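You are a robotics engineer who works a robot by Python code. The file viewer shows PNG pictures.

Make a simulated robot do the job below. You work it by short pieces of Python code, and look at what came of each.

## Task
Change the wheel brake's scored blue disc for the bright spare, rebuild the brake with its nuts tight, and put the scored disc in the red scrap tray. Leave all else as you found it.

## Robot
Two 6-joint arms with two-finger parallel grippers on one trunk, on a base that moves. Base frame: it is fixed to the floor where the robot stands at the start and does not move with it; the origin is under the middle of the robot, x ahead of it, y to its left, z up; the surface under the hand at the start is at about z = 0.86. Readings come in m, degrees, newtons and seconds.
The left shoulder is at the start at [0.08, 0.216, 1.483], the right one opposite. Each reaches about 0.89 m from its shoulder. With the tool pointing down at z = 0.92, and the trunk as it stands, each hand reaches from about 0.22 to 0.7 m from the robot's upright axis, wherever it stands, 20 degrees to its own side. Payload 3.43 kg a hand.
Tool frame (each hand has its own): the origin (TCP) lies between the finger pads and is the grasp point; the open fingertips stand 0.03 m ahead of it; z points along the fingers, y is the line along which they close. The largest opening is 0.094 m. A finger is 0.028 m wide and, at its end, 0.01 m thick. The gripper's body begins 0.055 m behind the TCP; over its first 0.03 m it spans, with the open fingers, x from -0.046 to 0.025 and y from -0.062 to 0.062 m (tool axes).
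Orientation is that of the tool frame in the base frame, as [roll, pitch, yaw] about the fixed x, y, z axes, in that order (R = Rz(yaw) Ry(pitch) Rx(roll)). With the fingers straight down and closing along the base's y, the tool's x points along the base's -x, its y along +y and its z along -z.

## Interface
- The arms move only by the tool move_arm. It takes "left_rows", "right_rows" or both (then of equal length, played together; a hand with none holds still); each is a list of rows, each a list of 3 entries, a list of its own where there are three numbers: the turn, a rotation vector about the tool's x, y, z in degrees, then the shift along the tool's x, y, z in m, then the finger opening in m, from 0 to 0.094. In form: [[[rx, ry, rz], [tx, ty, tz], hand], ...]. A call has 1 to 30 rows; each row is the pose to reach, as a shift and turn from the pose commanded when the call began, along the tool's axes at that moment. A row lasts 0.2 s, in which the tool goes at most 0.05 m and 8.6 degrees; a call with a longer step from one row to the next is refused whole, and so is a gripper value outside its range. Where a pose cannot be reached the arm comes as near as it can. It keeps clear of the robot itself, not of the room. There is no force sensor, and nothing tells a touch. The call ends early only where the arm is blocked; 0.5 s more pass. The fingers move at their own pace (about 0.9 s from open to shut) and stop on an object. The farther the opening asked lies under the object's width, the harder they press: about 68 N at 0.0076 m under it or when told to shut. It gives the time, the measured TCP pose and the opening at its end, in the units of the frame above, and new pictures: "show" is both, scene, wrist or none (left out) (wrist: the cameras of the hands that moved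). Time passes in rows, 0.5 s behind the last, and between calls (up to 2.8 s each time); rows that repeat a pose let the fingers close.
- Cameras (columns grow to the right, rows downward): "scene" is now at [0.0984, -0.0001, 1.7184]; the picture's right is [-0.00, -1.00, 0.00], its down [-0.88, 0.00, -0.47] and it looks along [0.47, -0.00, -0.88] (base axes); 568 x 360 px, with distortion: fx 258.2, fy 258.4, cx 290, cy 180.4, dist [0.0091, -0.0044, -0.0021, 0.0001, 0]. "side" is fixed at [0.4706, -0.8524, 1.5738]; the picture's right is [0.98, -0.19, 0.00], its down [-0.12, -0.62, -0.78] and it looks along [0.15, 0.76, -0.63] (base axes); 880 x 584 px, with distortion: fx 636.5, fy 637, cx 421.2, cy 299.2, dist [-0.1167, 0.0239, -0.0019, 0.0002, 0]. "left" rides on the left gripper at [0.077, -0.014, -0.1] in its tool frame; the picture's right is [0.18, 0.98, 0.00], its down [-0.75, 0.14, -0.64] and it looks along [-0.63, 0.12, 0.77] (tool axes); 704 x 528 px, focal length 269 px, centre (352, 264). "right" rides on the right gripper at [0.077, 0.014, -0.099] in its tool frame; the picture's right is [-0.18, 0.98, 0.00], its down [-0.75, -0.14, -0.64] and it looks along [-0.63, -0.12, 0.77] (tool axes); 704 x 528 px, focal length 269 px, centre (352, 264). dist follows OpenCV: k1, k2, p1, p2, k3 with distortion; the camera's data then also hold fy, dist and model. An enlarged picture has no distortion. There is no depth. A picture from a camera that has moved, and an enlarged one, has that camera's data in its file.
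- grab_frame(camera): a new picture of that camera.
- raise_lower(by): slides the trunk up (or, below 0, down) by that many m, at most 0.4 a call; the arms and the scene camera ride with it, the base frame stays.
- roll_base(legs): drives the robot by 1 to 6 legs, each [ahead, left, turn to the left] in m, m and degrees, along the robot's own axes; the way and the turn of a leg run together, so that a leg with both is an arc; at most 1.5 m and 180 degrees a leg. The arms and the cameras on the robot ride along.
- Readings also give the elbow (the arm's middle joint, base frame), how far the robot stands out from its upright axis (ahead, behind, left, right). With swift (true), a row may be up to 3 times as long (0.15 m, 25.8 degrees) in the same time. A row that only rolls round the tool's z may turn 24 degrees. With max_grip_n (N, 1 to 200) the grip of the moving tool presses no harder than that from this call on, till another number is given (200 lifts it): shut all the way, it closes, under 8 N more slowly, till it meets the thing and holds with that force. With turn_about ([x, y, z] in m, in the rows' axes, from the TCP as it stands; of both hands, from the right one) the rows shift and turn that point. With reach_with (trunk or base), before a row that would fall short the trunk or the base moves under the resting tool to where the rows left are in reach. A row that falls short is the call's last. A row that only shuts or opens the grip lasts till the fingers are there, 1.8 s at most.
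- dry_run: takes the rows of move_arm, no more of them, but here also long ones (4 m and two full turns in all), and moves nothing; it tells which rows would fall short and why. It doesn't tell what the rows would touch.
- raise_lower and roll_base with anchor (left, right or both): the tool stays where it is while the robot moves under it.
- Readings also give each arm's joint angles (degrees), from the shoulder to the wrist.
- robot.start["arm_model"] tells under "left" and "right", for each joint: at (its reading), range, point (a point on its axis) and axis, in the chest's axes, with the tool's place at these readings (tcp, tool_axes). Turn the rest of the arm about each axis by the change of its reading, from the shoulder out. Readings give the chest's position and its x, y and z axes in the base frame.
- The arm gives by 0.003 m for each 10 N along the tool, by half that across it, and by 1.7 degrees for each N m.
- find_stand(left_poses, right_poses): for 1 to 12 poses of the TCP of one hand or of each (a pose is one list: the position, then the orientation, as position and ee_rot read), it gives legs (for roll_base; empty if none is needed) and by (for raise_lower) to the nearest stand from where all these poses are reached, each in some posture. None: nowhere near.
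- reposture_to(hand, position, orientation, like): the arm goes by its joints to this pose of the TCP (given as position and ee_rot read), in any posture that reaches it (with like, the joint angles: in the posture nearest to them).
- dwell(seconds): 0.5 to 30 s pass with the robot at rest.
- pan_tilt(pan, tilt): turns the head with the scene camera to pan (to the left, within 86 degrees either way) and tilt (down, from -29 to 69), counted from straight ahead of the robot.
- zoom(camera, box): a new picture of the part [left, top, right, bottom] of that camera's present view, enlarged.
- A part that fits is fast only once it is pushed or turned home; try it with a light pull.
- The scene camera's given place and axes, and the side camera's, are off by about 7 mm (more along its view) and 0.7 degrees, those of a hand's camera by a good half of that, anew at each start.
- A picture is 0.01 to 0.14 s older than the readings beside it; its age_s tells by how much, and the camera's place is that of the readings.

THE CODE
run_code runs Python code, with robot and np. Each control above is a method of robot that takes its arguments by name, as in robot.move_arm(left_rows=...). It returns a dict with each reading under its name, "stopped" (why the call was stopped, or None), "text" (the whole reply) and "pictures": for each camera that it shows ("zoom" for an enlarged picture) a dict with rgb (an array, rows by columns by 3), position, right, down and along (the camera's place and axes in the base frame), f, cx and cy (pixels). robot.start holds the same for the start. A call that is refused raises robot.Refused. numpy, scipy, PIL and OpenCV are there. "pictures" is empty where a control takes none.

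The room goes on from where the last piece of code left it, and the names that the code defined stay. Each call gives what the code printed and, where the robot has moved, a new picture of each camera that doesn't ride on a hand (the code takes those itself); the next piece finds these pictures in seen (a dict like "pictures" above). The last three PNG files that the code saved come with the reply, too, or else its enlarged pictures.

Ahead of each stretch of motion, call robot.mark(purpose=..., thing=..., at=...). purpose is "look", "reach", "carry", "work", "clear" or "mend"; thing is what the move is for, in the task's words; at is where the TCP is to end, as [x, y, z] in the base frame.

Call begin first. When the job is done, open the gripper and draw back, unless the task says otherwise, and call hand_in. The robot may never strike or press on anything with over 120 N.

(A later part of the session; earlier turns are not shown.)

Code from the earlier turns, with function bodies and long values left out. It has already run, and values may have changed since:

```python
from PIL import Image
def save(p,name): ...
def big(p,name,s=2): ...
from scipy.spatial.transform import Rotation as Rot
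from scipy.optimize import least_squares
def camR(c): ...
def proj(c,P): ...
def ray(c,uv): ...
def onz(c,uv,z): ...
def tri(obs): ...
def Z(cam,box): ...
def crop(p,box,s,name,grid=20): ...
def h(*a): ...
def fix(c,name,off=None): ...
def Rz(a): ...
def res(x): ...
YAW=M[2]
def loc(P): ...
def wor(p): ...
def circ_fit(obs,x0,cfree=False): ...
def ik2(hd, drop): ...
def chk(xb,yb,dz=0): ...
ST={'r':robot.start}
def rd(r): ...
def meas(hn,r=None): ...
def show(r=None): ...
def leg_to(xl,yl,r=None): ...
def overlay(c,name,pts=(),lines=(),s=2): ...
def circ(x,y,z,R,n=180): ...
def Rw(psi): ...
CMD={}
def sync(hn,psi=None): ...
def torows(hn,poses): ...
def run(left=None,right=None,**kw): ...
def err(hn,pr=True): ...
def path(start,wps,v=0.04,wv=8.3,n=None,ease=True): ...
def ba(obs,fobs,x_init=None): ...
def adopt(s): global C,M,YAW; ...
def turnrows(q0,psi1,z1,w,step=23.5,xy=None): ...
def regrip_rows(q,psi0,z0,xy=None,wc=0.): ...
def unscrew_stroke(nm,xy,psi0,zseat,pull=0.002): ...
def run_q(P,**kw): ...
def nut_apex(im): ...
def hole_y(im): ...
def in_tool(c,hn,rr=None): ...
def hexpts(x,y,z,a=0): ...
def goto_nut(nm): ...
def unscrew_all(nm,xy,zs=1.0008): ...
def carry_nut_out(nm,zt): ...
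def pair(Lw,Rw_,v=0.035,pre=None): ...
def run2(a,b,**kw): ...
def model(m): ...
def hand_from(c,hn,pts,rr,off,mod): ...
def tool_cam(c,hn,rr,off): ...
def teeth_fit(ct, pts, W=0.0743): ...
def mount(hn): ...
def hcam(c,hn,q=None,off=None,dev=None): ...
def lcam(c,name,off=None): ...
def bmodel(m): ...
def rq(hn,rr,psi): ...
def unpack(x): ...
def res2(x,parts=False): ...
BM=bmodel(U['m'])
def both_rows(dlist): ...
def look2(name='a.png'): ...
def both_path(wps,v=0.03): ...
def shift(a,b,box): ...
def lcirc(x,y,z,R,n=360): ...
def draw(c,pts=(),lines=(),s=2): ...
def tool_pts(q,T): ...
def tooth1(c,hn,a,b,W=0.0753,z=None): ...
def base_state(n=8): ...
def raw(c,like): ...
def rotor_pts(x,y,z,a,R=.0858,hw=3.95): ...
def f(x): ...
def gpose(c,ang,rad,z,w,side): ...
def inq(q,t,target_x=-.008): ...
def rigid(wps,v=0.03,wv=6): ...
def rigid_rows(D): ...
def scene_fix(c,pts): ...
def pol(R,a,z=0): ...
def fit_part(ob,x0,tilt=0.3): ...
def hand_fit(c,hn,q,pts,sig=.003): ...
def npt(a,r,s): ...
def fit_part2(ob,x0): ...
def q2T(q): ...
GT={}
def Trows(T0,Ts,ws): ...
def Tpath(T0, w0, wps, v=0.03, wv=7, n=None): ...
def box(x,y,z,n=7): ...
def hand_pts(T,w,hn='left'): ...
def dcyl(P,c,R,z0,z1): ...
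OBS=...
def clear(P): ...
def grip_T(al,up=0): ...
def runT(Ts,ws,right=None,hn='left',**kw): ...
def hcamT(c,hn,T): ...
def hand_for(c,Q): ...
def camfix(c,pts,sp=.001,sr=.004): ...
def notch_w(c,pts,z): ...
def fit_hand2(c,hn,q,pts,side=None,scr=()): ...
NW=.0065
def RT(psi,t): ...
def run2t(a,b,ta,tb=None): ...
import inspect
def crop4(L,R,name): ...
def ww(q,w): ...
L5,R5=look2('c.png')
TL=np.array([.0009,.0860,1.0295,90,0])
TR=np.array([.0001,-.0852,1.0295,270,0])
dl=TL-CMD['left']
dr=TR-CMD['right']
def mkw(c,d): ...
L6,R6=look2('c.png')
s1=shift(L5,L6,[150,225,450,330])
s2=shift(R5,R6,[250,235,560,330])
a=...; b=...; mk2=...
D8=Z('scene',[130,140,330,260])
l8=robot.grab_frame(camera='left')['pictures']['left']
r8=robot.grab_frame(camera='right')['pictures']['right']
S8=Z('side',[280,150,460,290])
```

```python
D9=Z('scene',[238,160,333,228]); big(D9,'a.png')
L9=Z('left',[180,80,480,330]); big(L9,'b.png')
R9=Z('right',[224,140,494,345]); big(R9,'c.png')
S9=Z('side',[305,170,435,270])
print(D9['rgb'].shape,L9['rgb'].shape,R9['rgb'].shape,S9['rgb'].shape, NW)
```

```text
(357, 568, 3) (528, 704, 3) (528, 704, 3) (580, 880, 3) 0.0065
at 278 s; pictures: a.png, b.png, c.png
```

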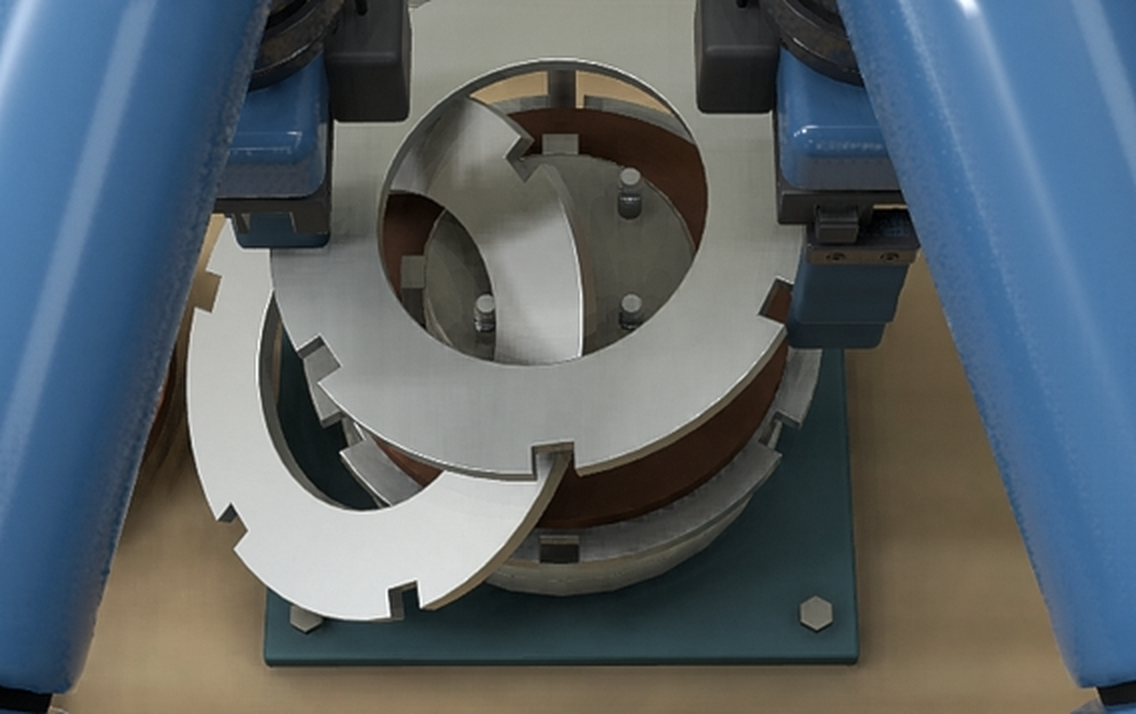

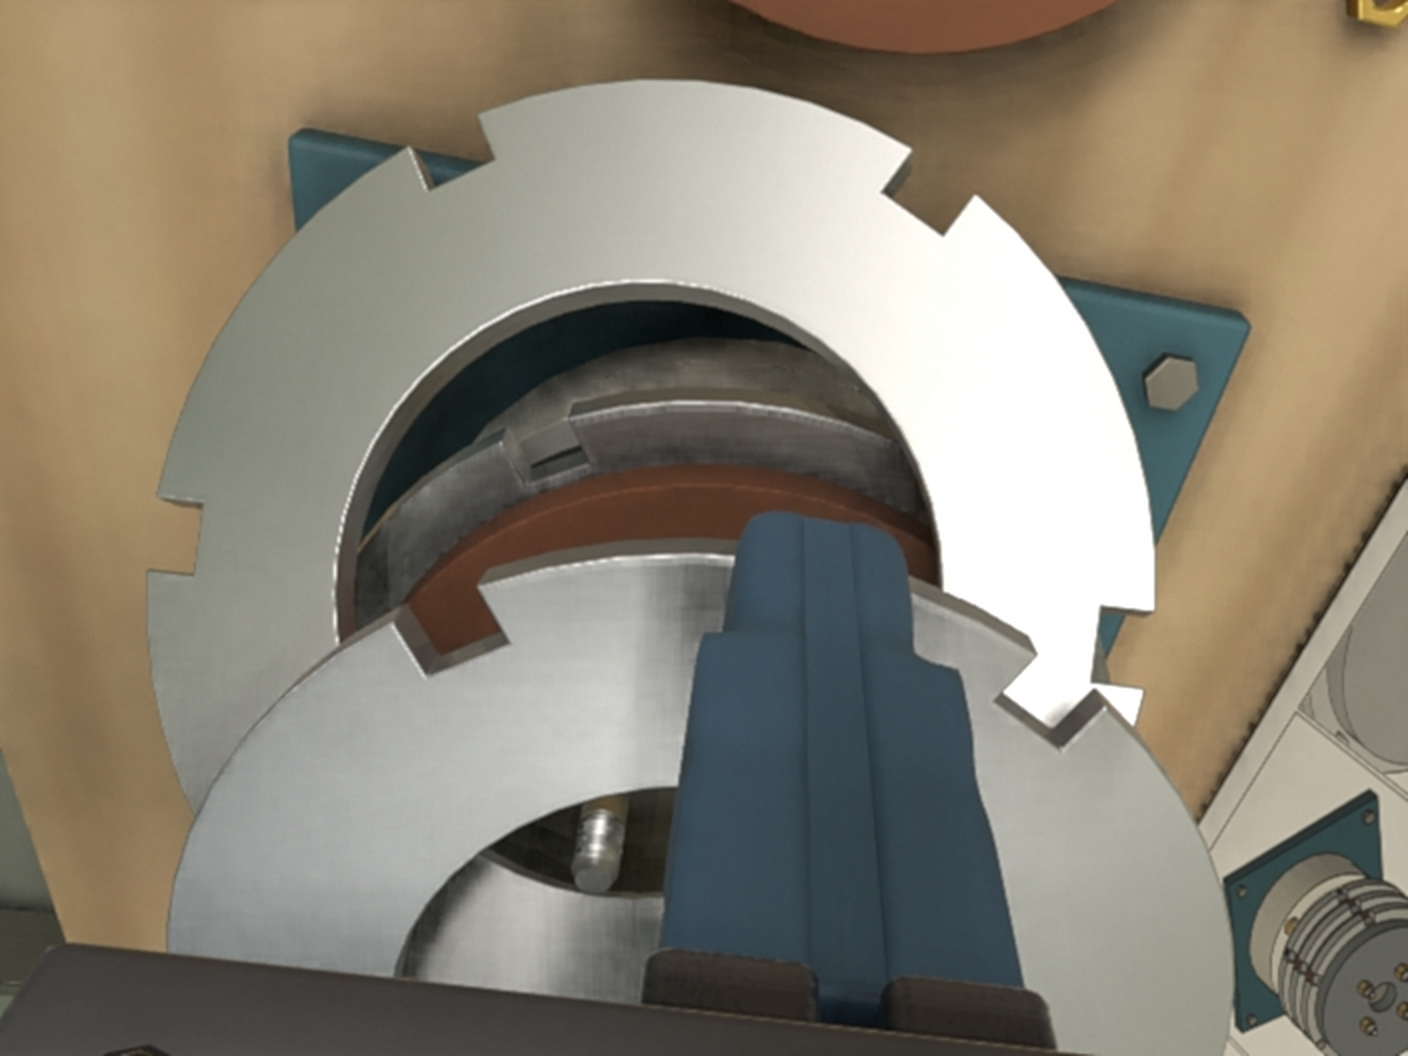

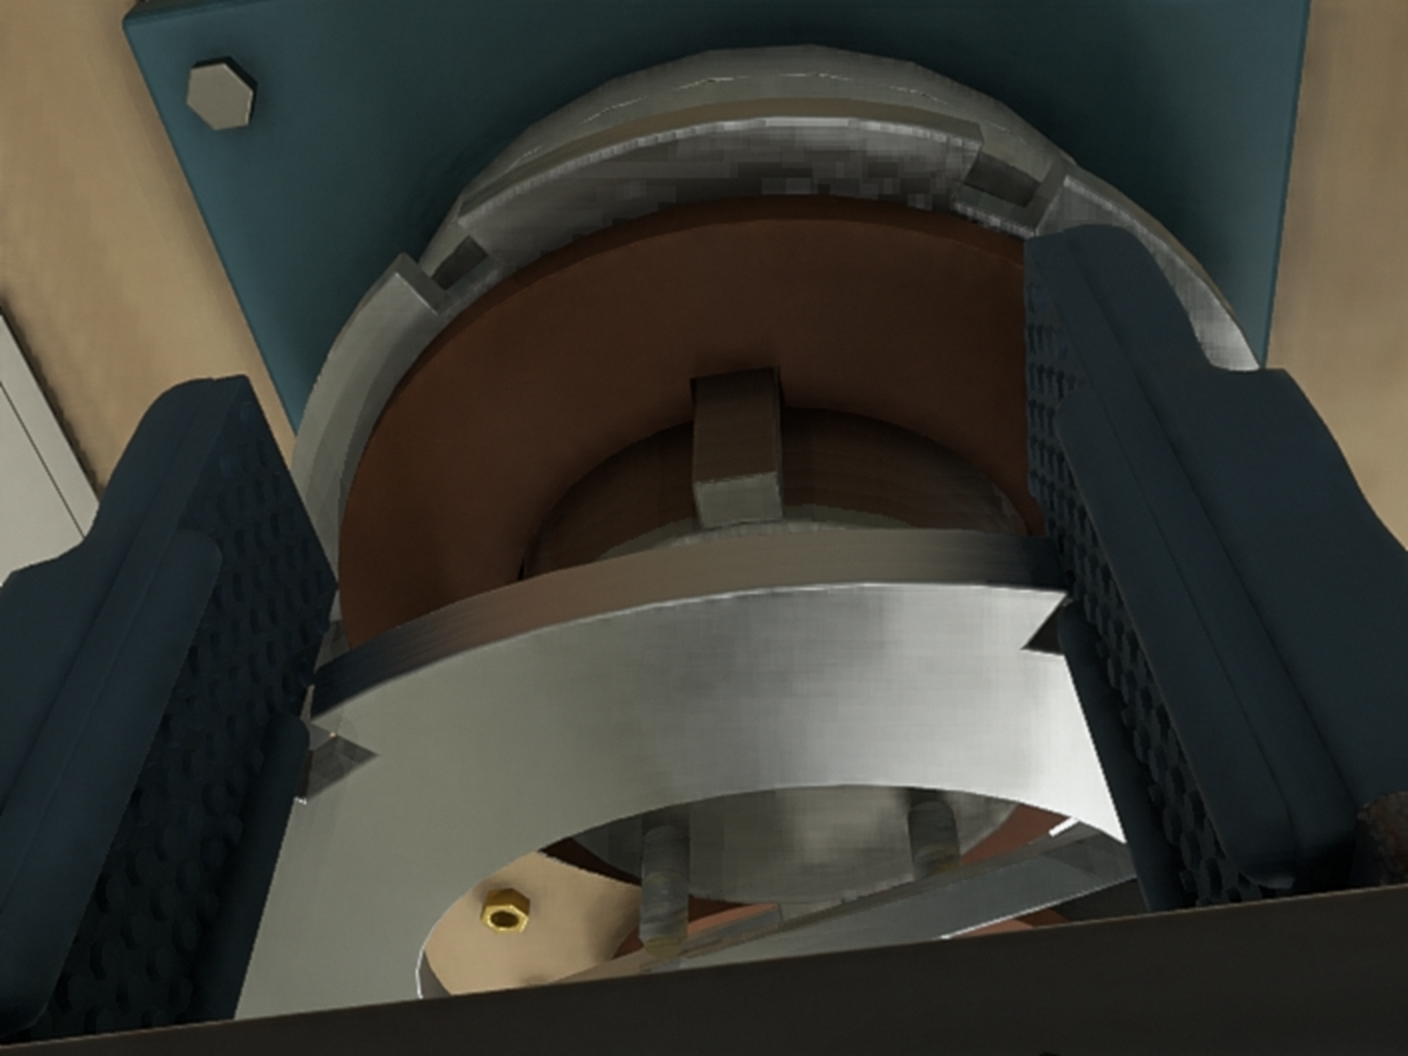

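```python
big(S9,'a.png')
L9b=Z('left',[230,0,560,130]); save(L9b,'b.png')
D9b=Z('scene',[165,170,245,235]); big(D9b,'c.png')
```

```text
at 278 s; pictures: a.png, b.png, c.png
```

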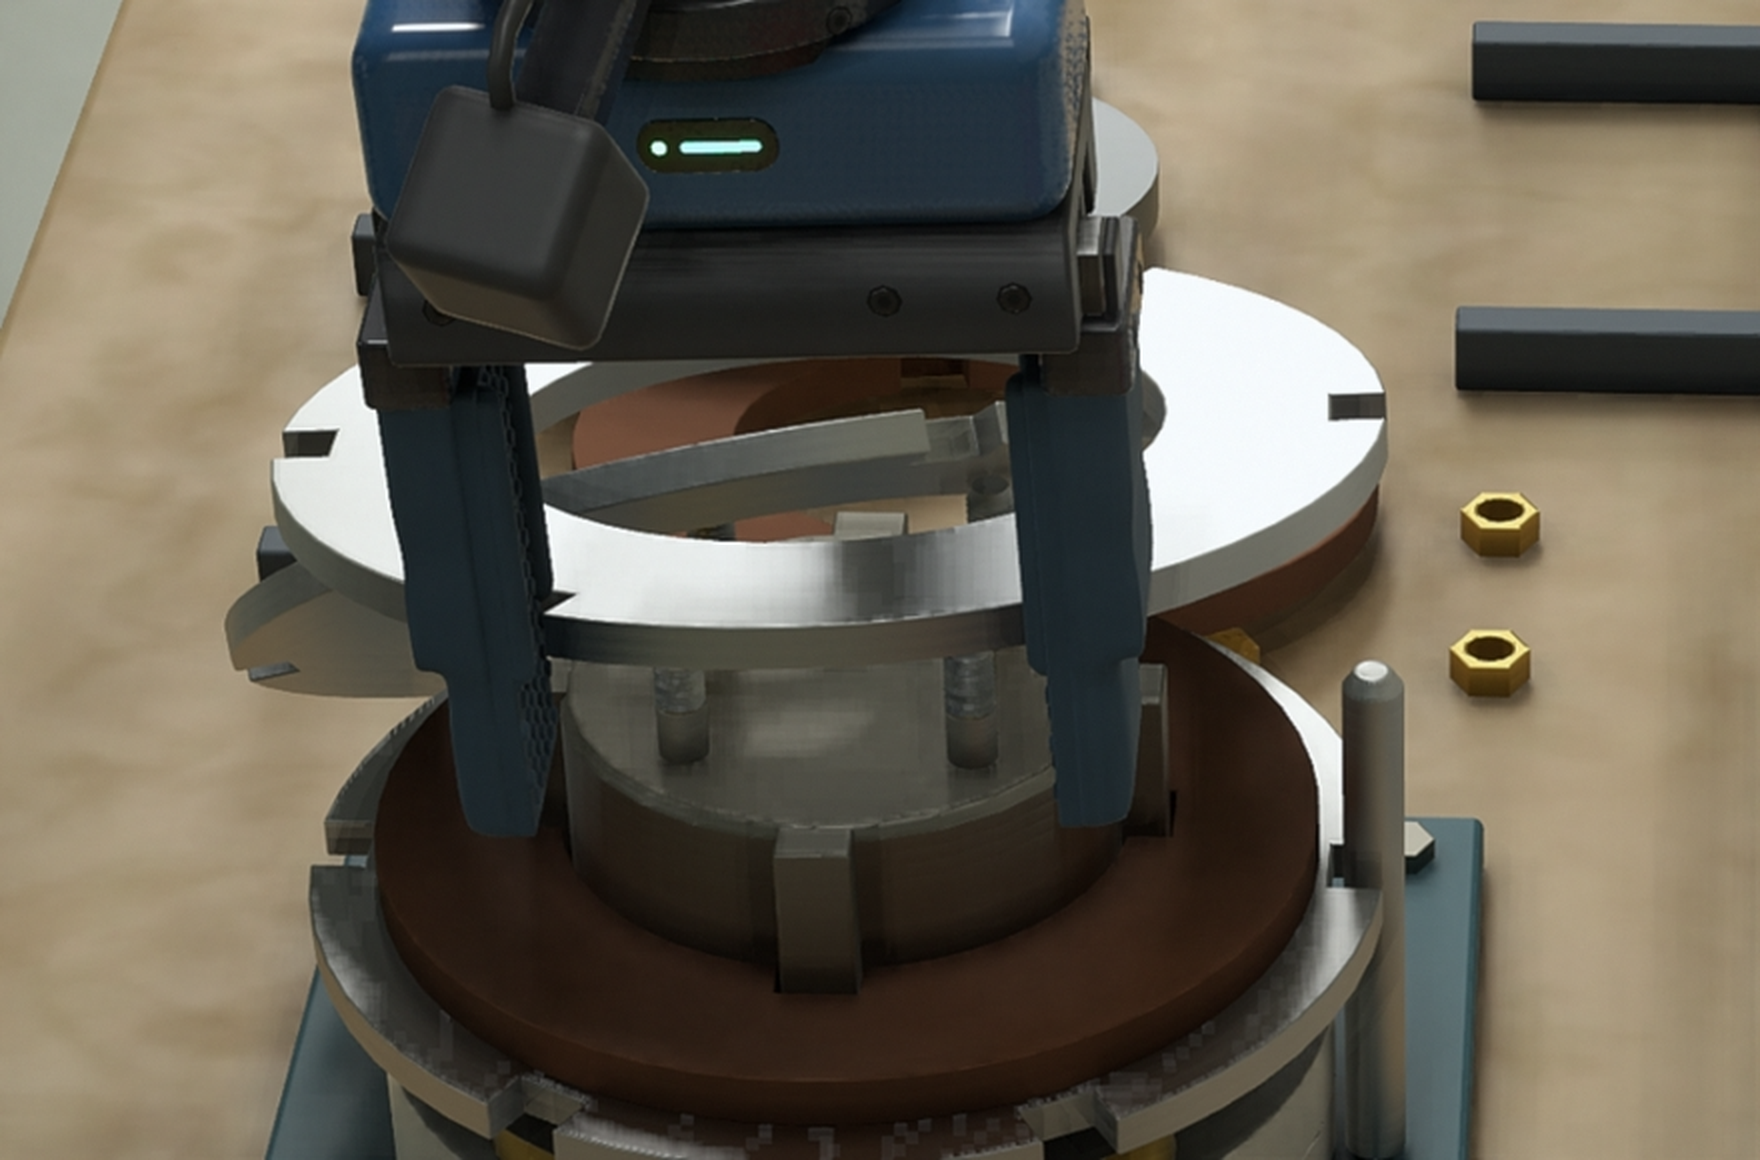

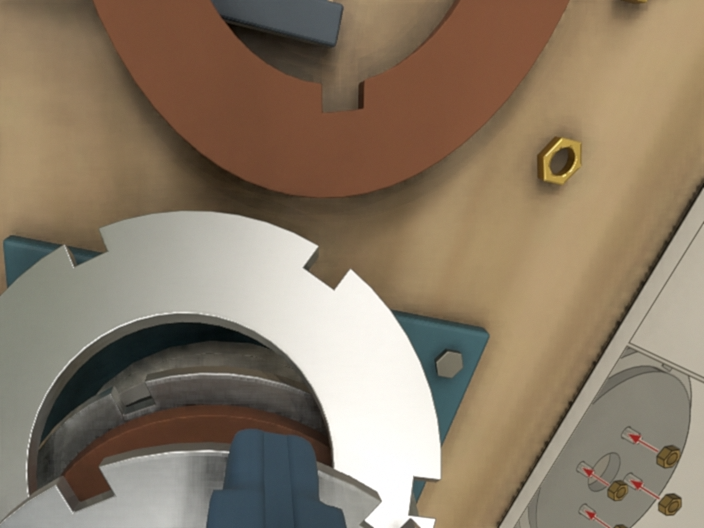

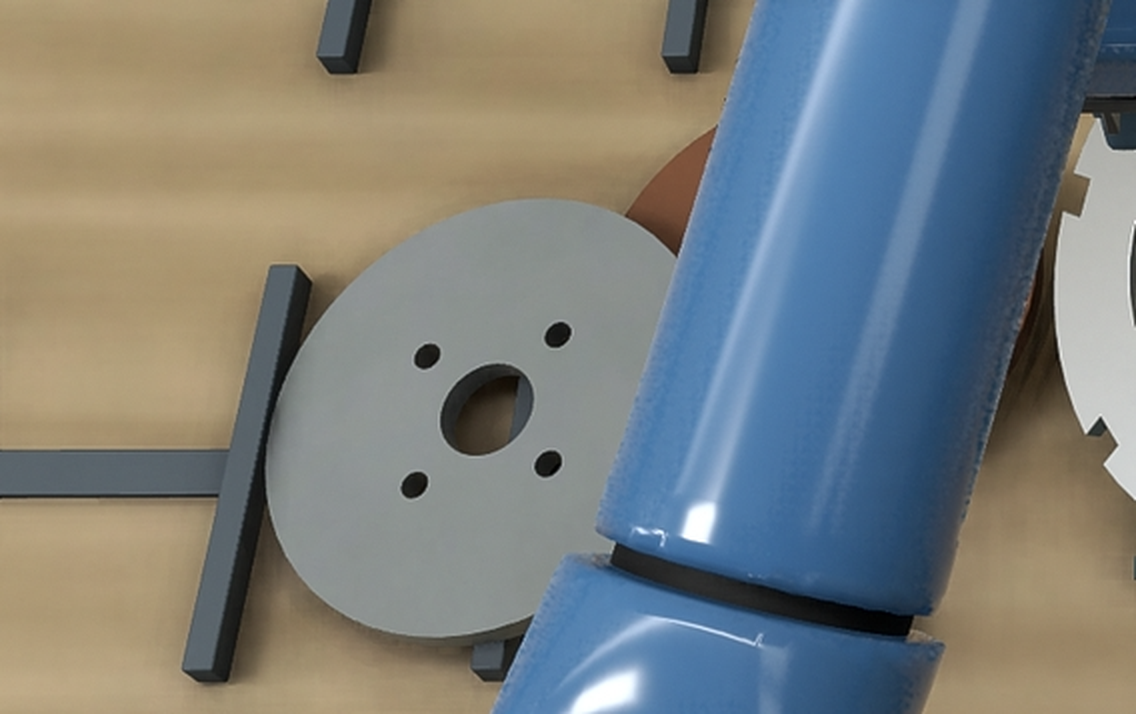

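```python
def hmeas(c,hn):
    e,rv=err(hn,False); return hcam(c,hn,CMD[hn],None,np.r_[e/1000,np.radians(rv)])
cL=camfix(hmeas(L9,'left'),[('bFL',h(1170,383)),('sNL',h(594,873)),('t1LN',h(572,417))],sp=.0015)
cD=scene_fix(D9,[('sFR',h(630,178)),('sNR',h(631,305)),('sNL',h(485,305)),('bNR',h(816,613))])
cS=lcam(S9,'side'); print(proj(cS,BM['pin'])*2)
RO,RI=.0855,.0765
def notch(c,a,om=None,op=None,im=None,ip=None):
    o=[]
    for uv,r,s in((om,RO,-1),(op,RO,1),(im,RI,-1),(ip,RI,1)):
        if uv is not None: o.append((c,npt(a,r,s),h(*uv)))
    return o
ob2=notch(cL,120,(479,117),(409,147),(494,161),(430,191))+notch(cL,60,(975,195),(911,150),(944,236),(882,192))+notch(cL,180,(160,498),(147,571),(201,506),(194,574))+notch(cL,0,(1143,690),(1155,610),(1091,684),(1100,605))
ob2+=notch(cD,180,(389,617),(421,609),(388,590),(416,581))+notch(cD,120,(217,519),(234,549),(231,504),(247,533))+notch(cD,60,(206,270),(196,307),(221,276),(212,311))+notch(cD,300,None,(524,136),(526,181),(504,156))
x2=fit_part2(ob2,[-.04,.06,.96,0,-25,-10])
ob3=notch(cL,120,(479,585),(394,624),(510,643),(427,677))+notch(cL,60,(1105,704),(1034,656),(1062,751),(995,703))+notch(cD,180,(535,477),(576,473),(534,446),(574,443))+notch(cD,120,(297,352),(318,383),(320,336),(341,366))+notch(cD,240,(785,324),None,(757,313),(777,278))
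x3=fit_part2(ob3,[0,0,1.0,0,-12,0])
def PQ(x): return np.array(x[:3]),Rot.from_rotvec(np.radians([x[4],x[5],0])).as_matrix()@Rz(x[3])
for x in(x2,x3):
    p,Q=PQ(x); print('normal',Q[:,2],'tilt',np.degrees(np.arccos(Q[2,2])).round(1))
    for a in range(0,360,30): print(a,((p+Q@pol(.0858,a))*1000).round(0),((p+Q@pol(.0517,a))*1000).round(0))
```

```text
cam shift [-0.7 -0.3  2.6] [-0.15  0.07  0.1 ] [ 0.7  0.6  1.1 -0.2 -1.7 -0.1]
scene shift [ 0.1 -0.3  0.4] [-0.3 -0.4 -0.2 -0.3  0.9 -0.  -0.3  0.8  0.1 -0.2  0.3]
[[1372.0701  670.9532]]
part mm [-22.3  60.6 952. ] deg [  4.75 -38.38 -13.27] res [-1.7 -1.4  0.   0.9  2.3  1.8 -1.1  3.9 -1.3  0.6 -0.6  0.6 -3.4  3.9 -4.   2.9  0.7 -0.3  4.2  0.4  7.  -2.3  5.4  2.7 -2.1 -0.3 -3.3  0.2 -5.3 -0.9 -4.1
 -1.  -1.2 -2.7 -2.2 -3.8 -3.2 -3.8 -0.9 -4.3 -2.8 -0.9 -2.7 -2.1 -1.8 -4.2 -0.7 -4.7 -2.8 -0.9 -2.9 -1.1 -0.8 -1.1 -1.8  0.6 -4.  -0.1 -2.7  2.8 -1.6  1. ]
part mm [   0.9    6.8 1002.2] deg [ 4.12 -7.86 -4.68] res [-2.4  0.9 -0.1 -2.7  1.2  0.7  3.  -0.4  0.1  2.9  0.2 -1.2 -2.5  1.1 -5.1 -1.   0.3 -2.2  2.3 -3.2 -0.6 -0.3  2.  -2.2 -1.1 -0.4 -0.1  0.3  0.1 -1.1  1.2
  0.3 -2.9  1.4 -2.5  1.7 -4.5 -0.2]
normal [-0.2127  0.6151  0.7592] tilt 40.6
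0 [ 62.  73. 966.] [ 28.  68. 960.]
30 [ 50. 104. 937.] [ 21.  87. 943.]
60 [ 19. 124. 912.] [  3.  99. 928.]
90 [-23. 127. 898.] [-23. 101. 919.]
120 [-65. 112. 898.] [-48.  92. 920.]
150 [-95.  84. 913.] [-66.  74. 929.]
180 [-106.   49.  938.] [-73.  53. 944.]
210 [-95.  17. 967.] [-66.  34. 961.]
240 [-64.  -3. 992.] [-47.  22. 976.]
270 [ -22.   -6. 1006.] [-22.  20. 985.]
300 [  20.    9. 1006.] [  3.  29. 984.]
330 [ 51.  38. 991.] [ 22.  47. 976.]
normal [-0.0813  0.1365  0.9873] tilt 9.1
0 [  86.   13. 1008.] [  52.   11. 1006.]
30 [  72.   55. 1001.] [  44.   36. 1002.]
60 [ 39.  83. 995.] [ 24.  53. 998.]
90 [ -5.  92. 990.] [ -2.  58. 995.]
120 [-47.  77. 989.] [-28.  49. 994.]
150 [-76.  43. 991.] [-45.  29. 995.]
180 [-84.   0. 996.] [-50.   3. 999.]
210 [ -70.  -41. 1003.] [ -42.  -22. 1003.]
240 [ -37.  -70. 1010.] [ -22.  -39. 1007.]
270 [   7.  -78. 1014.] [   4.  -44. 1010.]
300 [  49.  -63. 1016.] [  30.  -35. 1010.]
330 [  78.  -30. 1014.] [  47.  -15. 1009.]
at 278 s; pictures: none, as the robot has not moved
```

```python
robot.mark(purpose='mend',thing='rotors that slipped: ease the pressure off',at=wor([.001,.086,1.017]).ravel().tolist())
fr=np.array([.15,.4,.65,.85,1])
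run2([CMD['left']+np.r_[0,0,.011*f,0,0] for f in fr],[CMD['right']+np.r_[0,0,.014*f,0,0] for f in fr])
print(ST['r']['stopped']); show()
D10=Z('scene',[238,160,333,228]); big(D10,'a.png')
L10=Z('left',[180,80,480,330]); big(L10,'b.png')
R10=Z('right',[224,140,494,345]); S10=Z('side',[305,170,435,270]); save(S10,'c.png')
```

```text
left cmd [ 0.0009  0.086   1.016  90.      0.    ] err mm [1.1 1.1 3.4] rot [-0.6  -0.2   0.09] w 0.0001 j7 -73.9 t 278.7
right cmd [  0.0001  -0.0852   1.019  270.       0.    ] err mm [2.3 5.  7.3] rot [ 0.   -1.4   0.09] w 0.0749 j7 -70.6 t 278.7
None
left loc [0.002  0.0871 1.0194] psi 90.09 zaxis [ 0.0035 -0.0105 -0.9999] w 0.0001 j [-15.6, 11.9, 0.0, 97.4, 0.4, -108.9, -73.9]
right loc [ 0.0024 -0.0802  1.0263] psi 270.09 zaxis [ 0.0244  0.     -0.9997] w 0.0749 j [-19.9, 13.2, 0.0, 96.8, -0.5, -108.6, -70.6]
t 278.7 base [0.0879, 0.2309, -12.8] chest [0.0884, 0.2293, 1.5012]
at 279 s; pictures: scene, side, a.png, b.png, c.png
```

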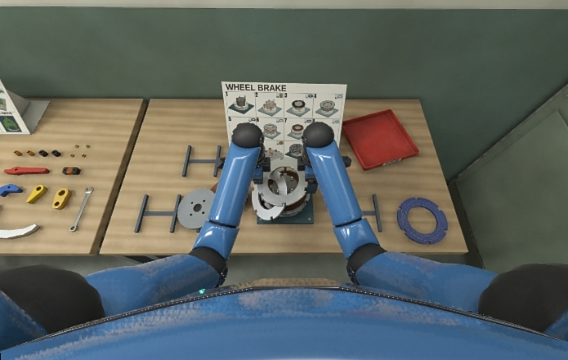

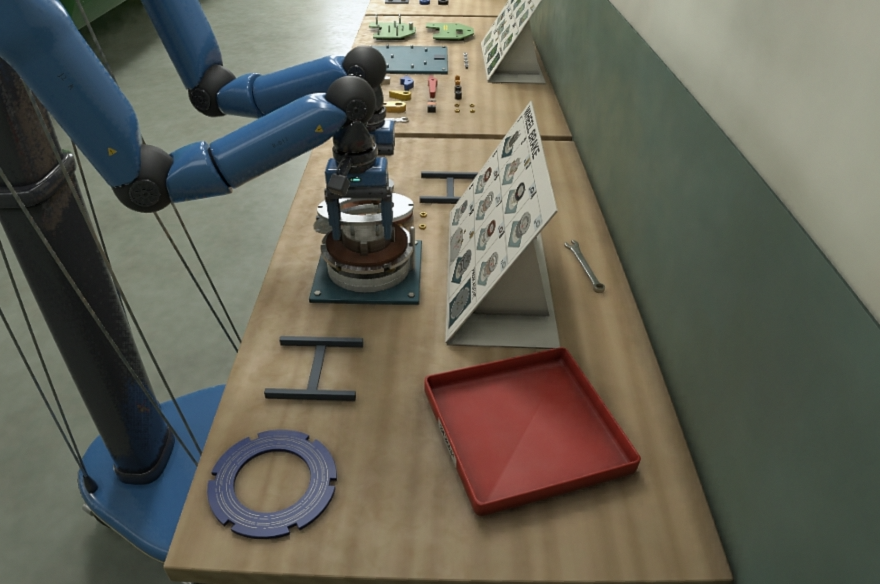

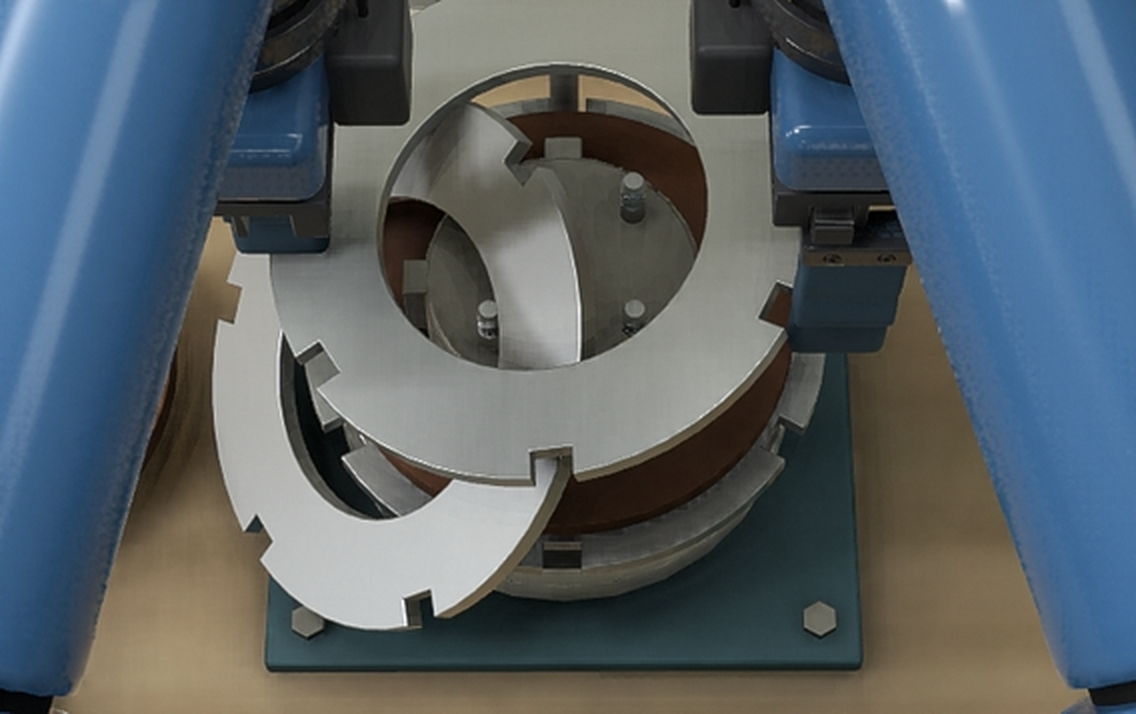

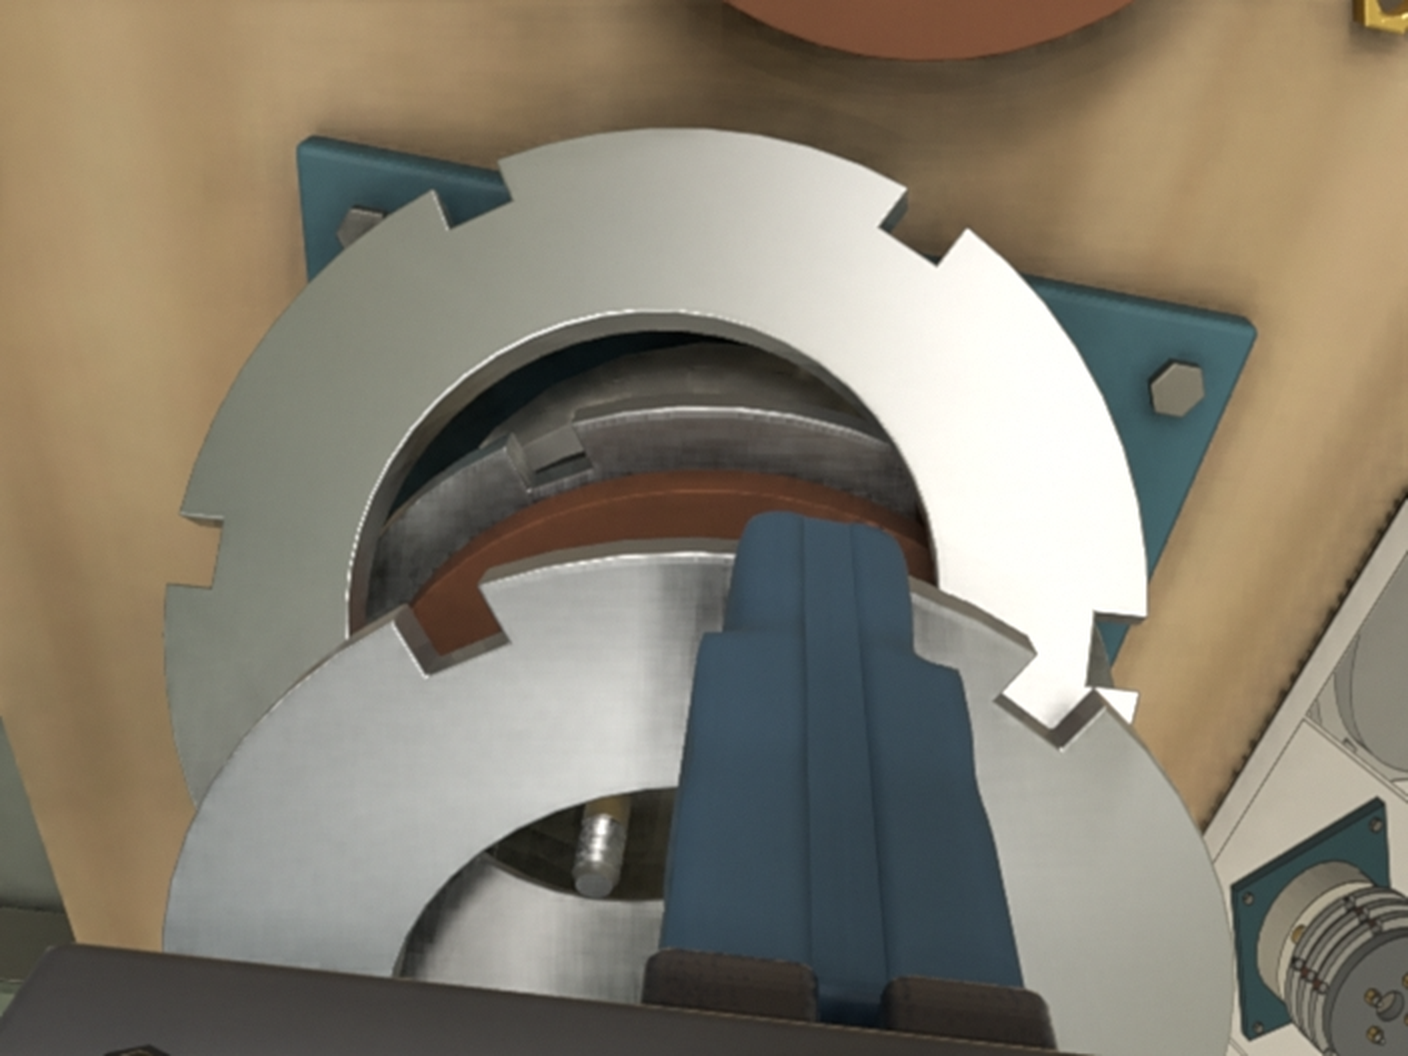

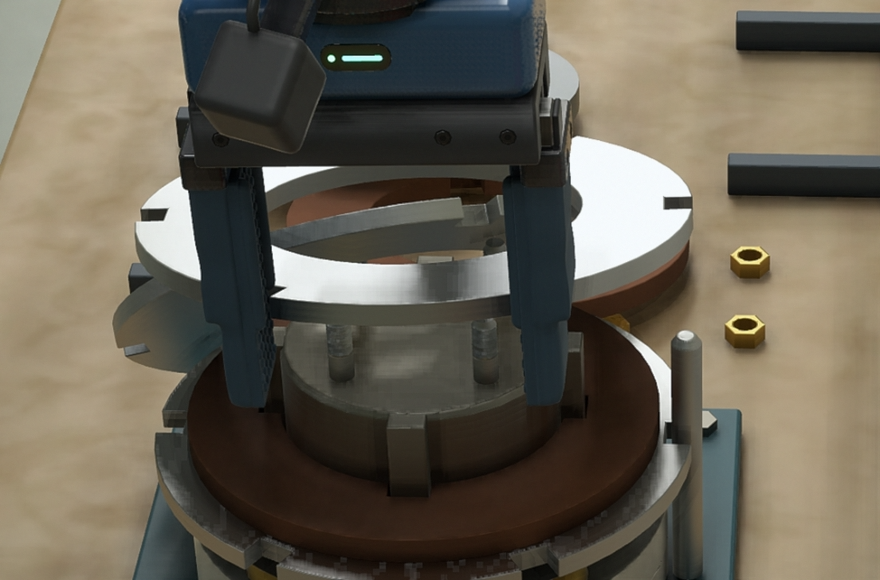

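```python
for hn in('left','right'): print(hn,[ (j['range']) for j in robot.start['arm_model'][hn]['joints']] if 'joints' in robot.start['arm_model'][hn] else robot.start['arm_model'][hn])
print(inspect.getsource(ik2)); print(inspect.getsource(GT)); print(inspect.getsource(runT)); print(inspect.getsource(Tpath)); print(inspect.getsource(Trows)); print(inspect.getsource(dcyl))
big(R10,'a.png')
```

```text
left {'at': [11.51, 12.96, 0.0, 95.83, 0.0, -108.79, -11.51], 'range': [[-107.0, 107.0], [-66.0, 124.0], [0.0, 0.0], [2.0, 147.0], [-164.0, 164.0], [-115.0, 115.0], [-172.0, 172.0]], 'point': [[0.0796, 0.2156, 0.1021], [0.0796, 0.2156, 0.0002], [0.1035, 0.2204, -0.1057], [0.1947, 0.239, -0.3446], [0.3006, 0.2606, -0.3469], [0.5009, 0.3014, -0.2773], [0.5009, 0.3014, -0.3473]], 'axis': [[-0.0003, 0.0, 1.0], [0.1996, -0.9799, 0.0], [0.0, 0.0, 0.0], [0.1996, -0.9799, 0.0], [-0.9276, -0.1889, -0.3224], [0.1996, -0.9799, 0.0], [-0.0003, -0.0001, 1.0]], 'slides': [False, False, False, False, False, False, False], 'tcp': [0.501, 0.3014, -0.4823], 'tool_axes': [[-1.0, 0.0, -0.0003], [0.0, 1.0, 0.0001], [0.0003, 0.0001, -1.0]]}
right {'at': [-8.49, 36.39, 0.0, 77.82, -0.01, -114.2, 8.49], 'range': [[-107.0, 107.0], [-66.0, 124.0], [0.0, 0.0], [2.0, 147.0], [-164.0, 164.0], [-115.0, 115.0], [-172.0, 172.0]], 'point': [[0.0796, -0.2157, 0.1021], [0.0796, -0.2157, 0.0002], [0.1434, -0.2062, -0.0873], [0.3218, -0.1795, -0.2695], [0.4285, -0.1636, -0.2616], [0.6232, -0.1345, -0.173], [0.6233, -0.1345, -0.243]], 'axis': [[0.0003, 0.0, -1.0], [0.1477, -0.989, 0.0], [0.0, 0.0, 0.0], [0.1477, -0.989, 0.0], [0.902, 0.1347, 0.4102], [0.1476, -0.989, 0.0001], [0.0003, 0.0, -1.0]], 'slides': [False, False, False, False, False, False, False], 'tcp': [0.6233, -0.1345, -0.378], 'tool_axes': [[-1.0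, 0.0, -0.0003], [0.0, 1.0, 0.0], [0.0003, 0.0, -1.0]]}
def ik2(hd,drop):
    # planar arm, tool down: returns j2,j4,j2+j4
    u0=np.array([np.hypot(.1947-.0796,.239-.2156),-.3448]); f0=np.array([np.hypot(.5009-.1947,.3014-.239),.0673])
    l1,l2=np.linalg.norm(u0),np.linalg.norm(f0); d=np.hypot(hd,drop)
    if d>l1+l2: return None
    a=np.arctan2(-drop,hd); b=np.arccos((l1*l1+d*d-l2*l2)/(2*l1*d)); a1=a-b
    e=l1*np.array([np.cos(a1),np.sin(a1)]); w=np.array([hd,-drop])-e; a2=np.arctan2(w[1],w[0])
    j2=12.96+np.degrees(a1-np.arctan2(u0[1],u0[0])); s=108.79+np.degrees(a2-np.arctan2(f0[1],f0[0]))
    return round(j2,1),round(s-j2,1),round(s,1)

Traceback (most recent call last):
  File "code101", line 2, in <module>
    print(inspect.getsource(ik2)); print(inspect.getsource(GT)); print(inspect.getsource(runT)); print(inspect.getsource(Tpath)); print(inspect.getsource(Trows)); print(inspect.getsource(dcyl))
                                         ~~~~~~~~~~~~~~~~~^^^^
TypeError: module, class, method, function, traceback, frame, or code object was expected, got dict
at 279 s; pictures: none, as the robot has not moved
```

```python
print(GT); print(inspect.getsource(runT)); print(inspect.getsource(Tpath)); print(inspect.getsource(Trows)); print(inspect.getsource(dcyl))
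AM=robot.start['arm_model']
def chestT(r=None):
    r=r or ST['r']; return np.array(r['chest position']),np.array(r['chest axes']).T
def fk(hn,j):
    m=AM[hn]; p=np.array(m['tcp'],float); R=np.array(m['tool_axes'],float).T
    for i in range(6,-1,-1):
        ax=np.array(m['axis'][i],float)
        if not ax.any(): continue
        Q=Rot.from_rotvec(ax/np.linalg.norm(ax)*np.radians(j[i]-m['at'][i])).as_matrix(); o=np.array(m['point'][i])
        p=o+Q@(p-o); R=Q@R
    return p,R
def ikT(hn,T,j0=None,dz=0,dxy=(0,0)):
    "T in the local frame -> joints"
    cp,cR=chestT(); cp=cp+np.r_[Rz(YAW)[:2,:2]@np.array(dxy),dz]
    pw=wor(T[0]).ravel(); Rw=Rz(YAW)@T[1]; pc=cR.T@(pw-cp); Rc=cR.T@Rw
    j0=np.array(ST['r'][hn+'_joint angles'] if j0 is None else j0,float); idx=[0,1,3,4,5,6]
    def f(x):
        j=j0.copy(); j[idx]=x; p,R=fk(hn,j); return np.r_[(p-pc)*1000,np.degrees(Rot.from_matrix(R@Rc.T).as_rotvec())]
    s=least_squares(f,j0[idx]); j=j0.copy(); j[idx]=s.x
    return j.round(1) if s.cost<1e-2 else None
print(ikT('left',q2T(CMD['left'])),ST['r']['left_joint angles'])
for p,q in zip(a,b): print(p[:3].round(3),ikT('left',q2T(p)),ikT('right',q2T(q)))
big(R10,'a.png')
```

```text
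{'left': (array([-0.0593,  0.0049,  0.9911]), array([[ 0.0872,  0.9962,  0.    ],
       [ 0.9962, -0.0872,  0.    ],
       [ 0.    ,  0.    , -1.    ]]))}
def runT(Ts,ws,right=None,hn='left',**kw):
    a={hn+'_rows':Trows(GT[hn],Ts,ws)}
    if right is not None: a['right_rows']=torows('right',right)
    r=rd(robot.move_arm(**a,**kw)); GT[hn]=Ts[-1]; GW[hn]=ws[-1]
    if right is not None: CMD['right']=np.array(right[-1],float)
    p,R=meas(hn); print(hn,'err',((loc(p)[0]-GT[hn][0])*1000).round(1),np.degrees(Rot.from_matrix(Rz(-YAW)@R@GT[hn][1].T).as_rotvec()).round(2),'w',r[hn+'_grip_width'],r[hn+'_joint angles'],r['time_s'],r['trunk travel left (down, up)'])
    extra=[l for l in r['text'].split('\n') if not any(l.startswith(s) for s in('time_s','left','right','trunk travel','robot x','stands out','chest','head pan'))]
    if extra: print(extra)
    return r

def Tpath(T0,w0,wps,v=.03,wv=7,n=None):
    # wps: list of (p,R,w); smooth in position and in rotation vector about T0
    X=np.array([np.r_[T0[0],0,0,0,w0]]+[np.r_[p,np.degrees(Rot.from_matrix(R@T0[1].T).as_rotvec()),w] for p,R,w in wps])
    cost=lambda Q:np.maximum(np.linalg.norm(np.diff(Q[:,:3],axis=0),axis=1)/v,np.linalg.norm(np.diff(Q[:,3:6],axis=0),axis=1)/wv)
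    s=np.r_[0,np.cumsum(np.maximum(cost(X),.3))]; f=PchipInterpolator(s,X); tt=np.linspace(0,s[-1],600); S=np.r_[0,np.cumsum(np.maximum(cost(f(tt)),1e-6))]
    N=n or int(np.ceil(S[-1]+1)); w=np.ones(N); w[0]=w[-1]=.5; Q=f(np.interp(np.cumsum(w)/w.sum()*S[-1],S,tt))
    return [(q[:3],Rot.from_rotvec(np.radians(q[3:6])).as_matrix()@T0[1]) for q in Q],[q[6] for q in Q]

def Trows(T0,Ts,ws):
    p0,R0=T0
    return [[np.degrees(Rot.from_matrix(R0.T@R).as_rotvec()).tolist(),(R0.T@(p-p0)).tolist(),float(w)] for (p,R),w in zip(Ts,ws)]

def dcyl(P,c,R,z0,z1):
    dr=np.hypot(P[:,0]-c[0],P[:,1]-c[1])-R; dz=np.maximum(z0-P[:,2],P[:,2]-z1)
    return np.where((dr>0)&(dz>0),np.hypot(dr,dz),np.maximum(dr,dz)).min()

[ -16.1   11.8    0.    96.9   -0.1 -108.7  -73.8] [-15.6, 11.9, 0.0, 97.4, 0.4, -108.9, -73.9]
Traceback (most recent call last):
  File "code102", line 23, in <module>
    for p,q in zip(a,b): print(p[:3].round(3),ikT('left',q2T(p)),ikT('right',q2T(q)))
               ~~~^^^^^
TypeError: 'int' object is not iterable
at 279 s; pictures: none, as the robot has not moved
```

```python
c0=np.array([-.0583,.324,.9182,90,0]); c1=np.array([-.06,.153,.9174,270,0])
pa,pb=pair(mk2(c0,TL),mk2(c1,TR),v=0.02,pre=(c0,c1))
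for p,q in zip(pa,pb): print(p[:3].round(3),ikT('left',q2T(p)),ikT('right',q2T(q)))
big(R10,'a.png')
```

```text
[-0.058  0.323  0.928] [  19.1    1.6    0.    93.7   -0.1  -95.4 -108.9] [-47.7  27.6   0.   57.2   0.1 -84.8 -42.4]
[-0.057  0.32   0.947] [  18.5    1.6    0.    97.1   -0.1  -98.7 -108.4] [-47.4  26.5   0.   62.5   0.1 -88.9 -42.8]
[-0.056  0.314  0.965] [  17.6    1.7    0.   100.3   -0.1 -102.  -107.5] [-46.8  25.5   0.   67.3   0.1 -92.8 -43.3]
[-0.054  0.306  0.982] [  16.2    2.     0.   103.1   -0.1 -105.1 -106.1] [-46.   24.5   0.   72.    0.1 -96.5 -44.2]
[-0.051  0.294  0.997] [  14.4    2.4    0.   105.4   -0.1 -107.8 -104.3] [-44.8  23.5   0.   76.3   0.1 -99.8 -45.3]
[-0.047  0.28   1.01 ] [  12.1    2.8    0.   107.1   -0.1 -110.  -102. ] [ -43.4   22.4    0.    80.2    0.1 -102.6  -46.8]
[-0.043  0.264  1.019] [   9.5    3.3    0.   108.2   -0.1 -111.6  -99.3] [ -41.6   21.3    0.    83.6    0.1 -104.9  -48.5]
[-0.039  0.246  1.026] [   6.7    3.9    0.   108.8   -0.1 -112.7  -96.6] [ -39.7   20.2    0.    86.6    0.1 -106.8  -50.4]
[-0.034  0.228  1.029] [   3.8    4.5    0.   108.8   -0.1 -113.3  -93.7] [ -37.6   19.1    0.    89.     0.1 -108.   -52.5]
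[-0.03   0.209  1.03 ] [   0.9    5.1    0.   108.1   -0.1 -113.2  -90.8] [ -35.4   17.9    0.    90.7    0.1 -108.6  -54.7]
[-0.025  0.191  1.03 ] [  -1.9    5.8    0.   107.2   -0.1 -113.   -88. ] [ -33.1   16.9    0.    92.2    0.1 -109.1  -57. ]
[-0.021  0.172  1.03 ] [  -4.6    6.7    0.   106.1   -0.1 -112.8  -85.2] [ -30.8   16.     0.    93.5    0.1 -109.5  -59.3]
[-0.016  0.153  1.03 ] [  -7.3    7.7    0.   104.8   -0.1 -112.5  -82.6] [ -28.4   15.2    0.    94.6    0.1 -109.8  -61.7]
[-0.011  0.135  1.03 ] [  -9.9    8.8    0.   103.3   -0.1 -112.2  -80. ] [ -26.    14.6    0.    95.5    0.1 -110.1  -64.2]
[-0.007  0.116  1.029] [ -12.3   10.     0.   101.6   -0.1 -111.7  -77.5] [ -23.5   14.     0.    96.2    0.1 -110.2  -66.7]
[-0.002  0.098  1.027] [ -14.7   11.3    0.    99.6   -0.1 -111.   -75.2] [ -21.    13.5    0.    96.5    0.1 -110.1  -69.2]
[0.001 0.087 1.015] [ -16.    11.7    0.    96.7   -0.1 -108.5  -73.9] [ -19.5   12.9    0.    95.1    0.1 -108.   -70.7]
[0.001 0.086 1.005] [ -16.1   11.5    0.    95.3   -0.1 -106.8  -73.8] [ -19.4   12.6    0.    93.7    0.1 -106.3  -70.8]
at 279 s; pictures: a.png
```

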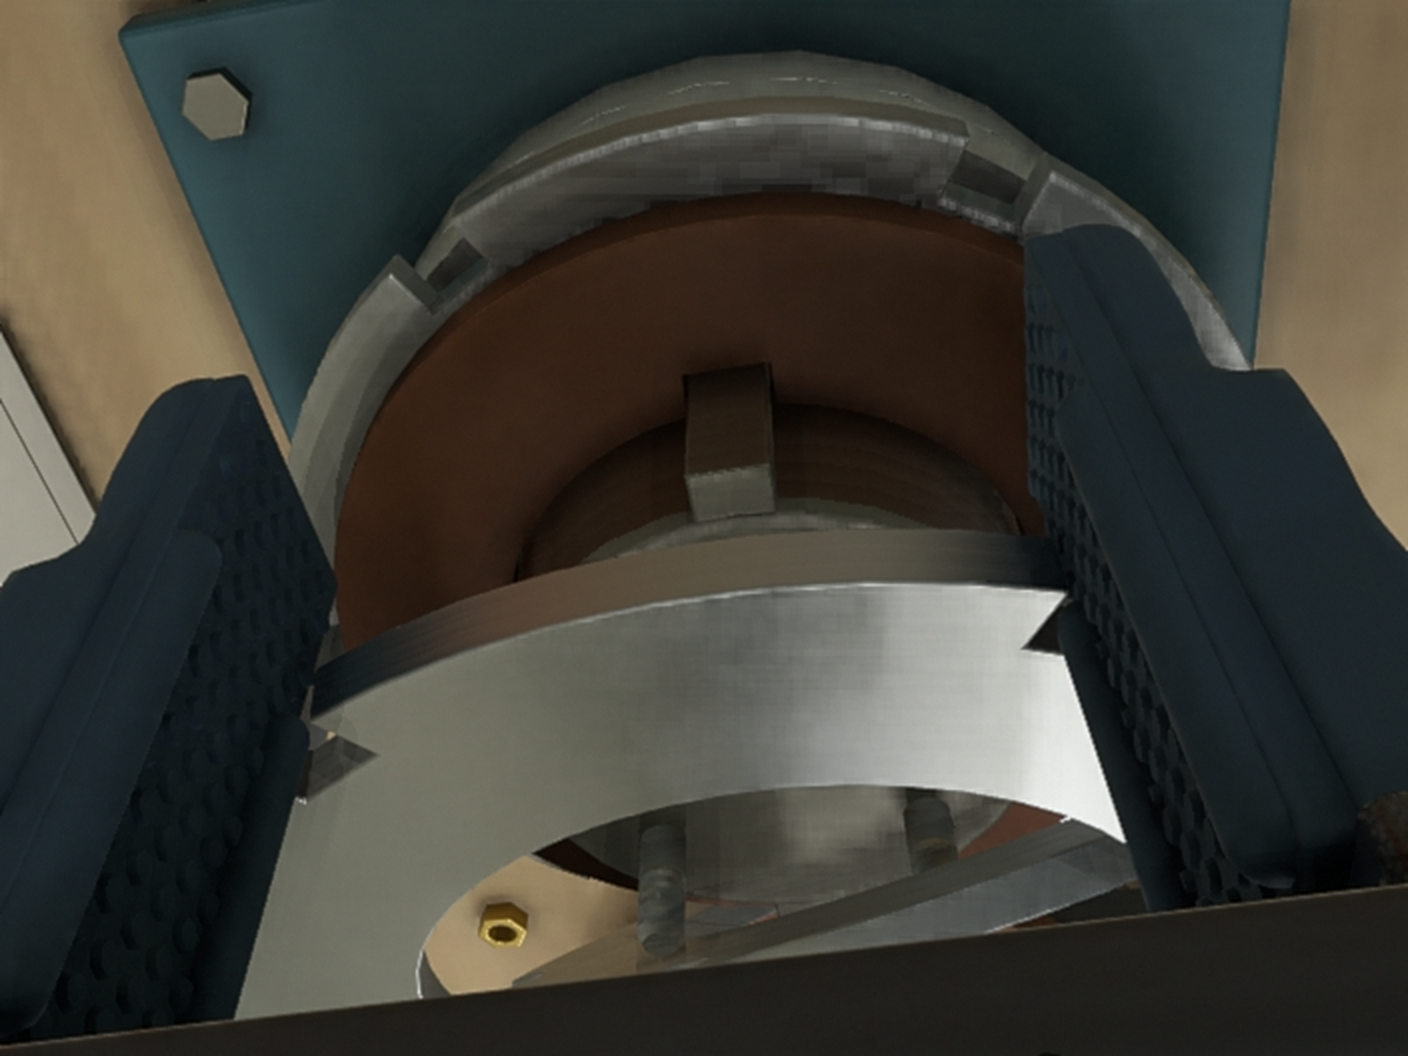

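```python
robot.mark(purpose='mend',thing='upper rotor: free the left hand to take it',at=wor([.001,.086,1.027]).ravel().tolist())
fr=np.array([.15,.35,.6,.85,1])
run2([CMD['left']+np.r_[0,0,.011*f,0,0] for f in fr],[CMD['right']+np.r_[0,.002*f,.004*f,0,0] for f in fr])
print(ST['r']['stopped']); show()
D11=Z('scene',[238,160,333,228]); big(D11,'a.png')
L11=Z('left',[180,80,480,330]); big(L11,'b.png')
R11=Z('right',[224,140,494,345]); S11=Z('side',[305,170,435,270]); save(S11,'c.png')
print(shift(R10,R11,[300,270,550,400]))
```

```text
left cmd [ 0.0009  0.086   1.027  90.      0.    ] err mm [-0.5  0.5 -0.7] rot [-0.2   0.1   0.19] w 0.0001 j7 -73.8 t 280.2
right cmd [  0.0001  -0.0832   1.023  270.       0.    ] err mm [ 1.2 -0.7  4.9] rot [-0.1  -0.7  -0.31] w 0.0749 j7 -70.2 t 280.2
None
left loc [0.0004 0.0865 1.0263] psi 90.19 zaxis [-0.0017 -0.0035 -1.    ] w 0.0001 j [-15.8, 12.1, 0.0, 98.4, 0.1, -110.5, -73.8]
right loc [ 0.0013 -0.0839  1.0279] psi 269.69 zaxis [ 0.0122 -0.0018 -0.9999] w 0.0749 j [-19.8, 13.5, 0.0, 96.8, -0.3, -109.7, -70.2]
t 280.2 base [0.0878, 0.2307, -12.8] chest [0.088, 0.2274, 1.5019]
[-0.02 -0.    0.99]
at 280 s; pictures: scene, side, a.png, b.png, c.png
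```

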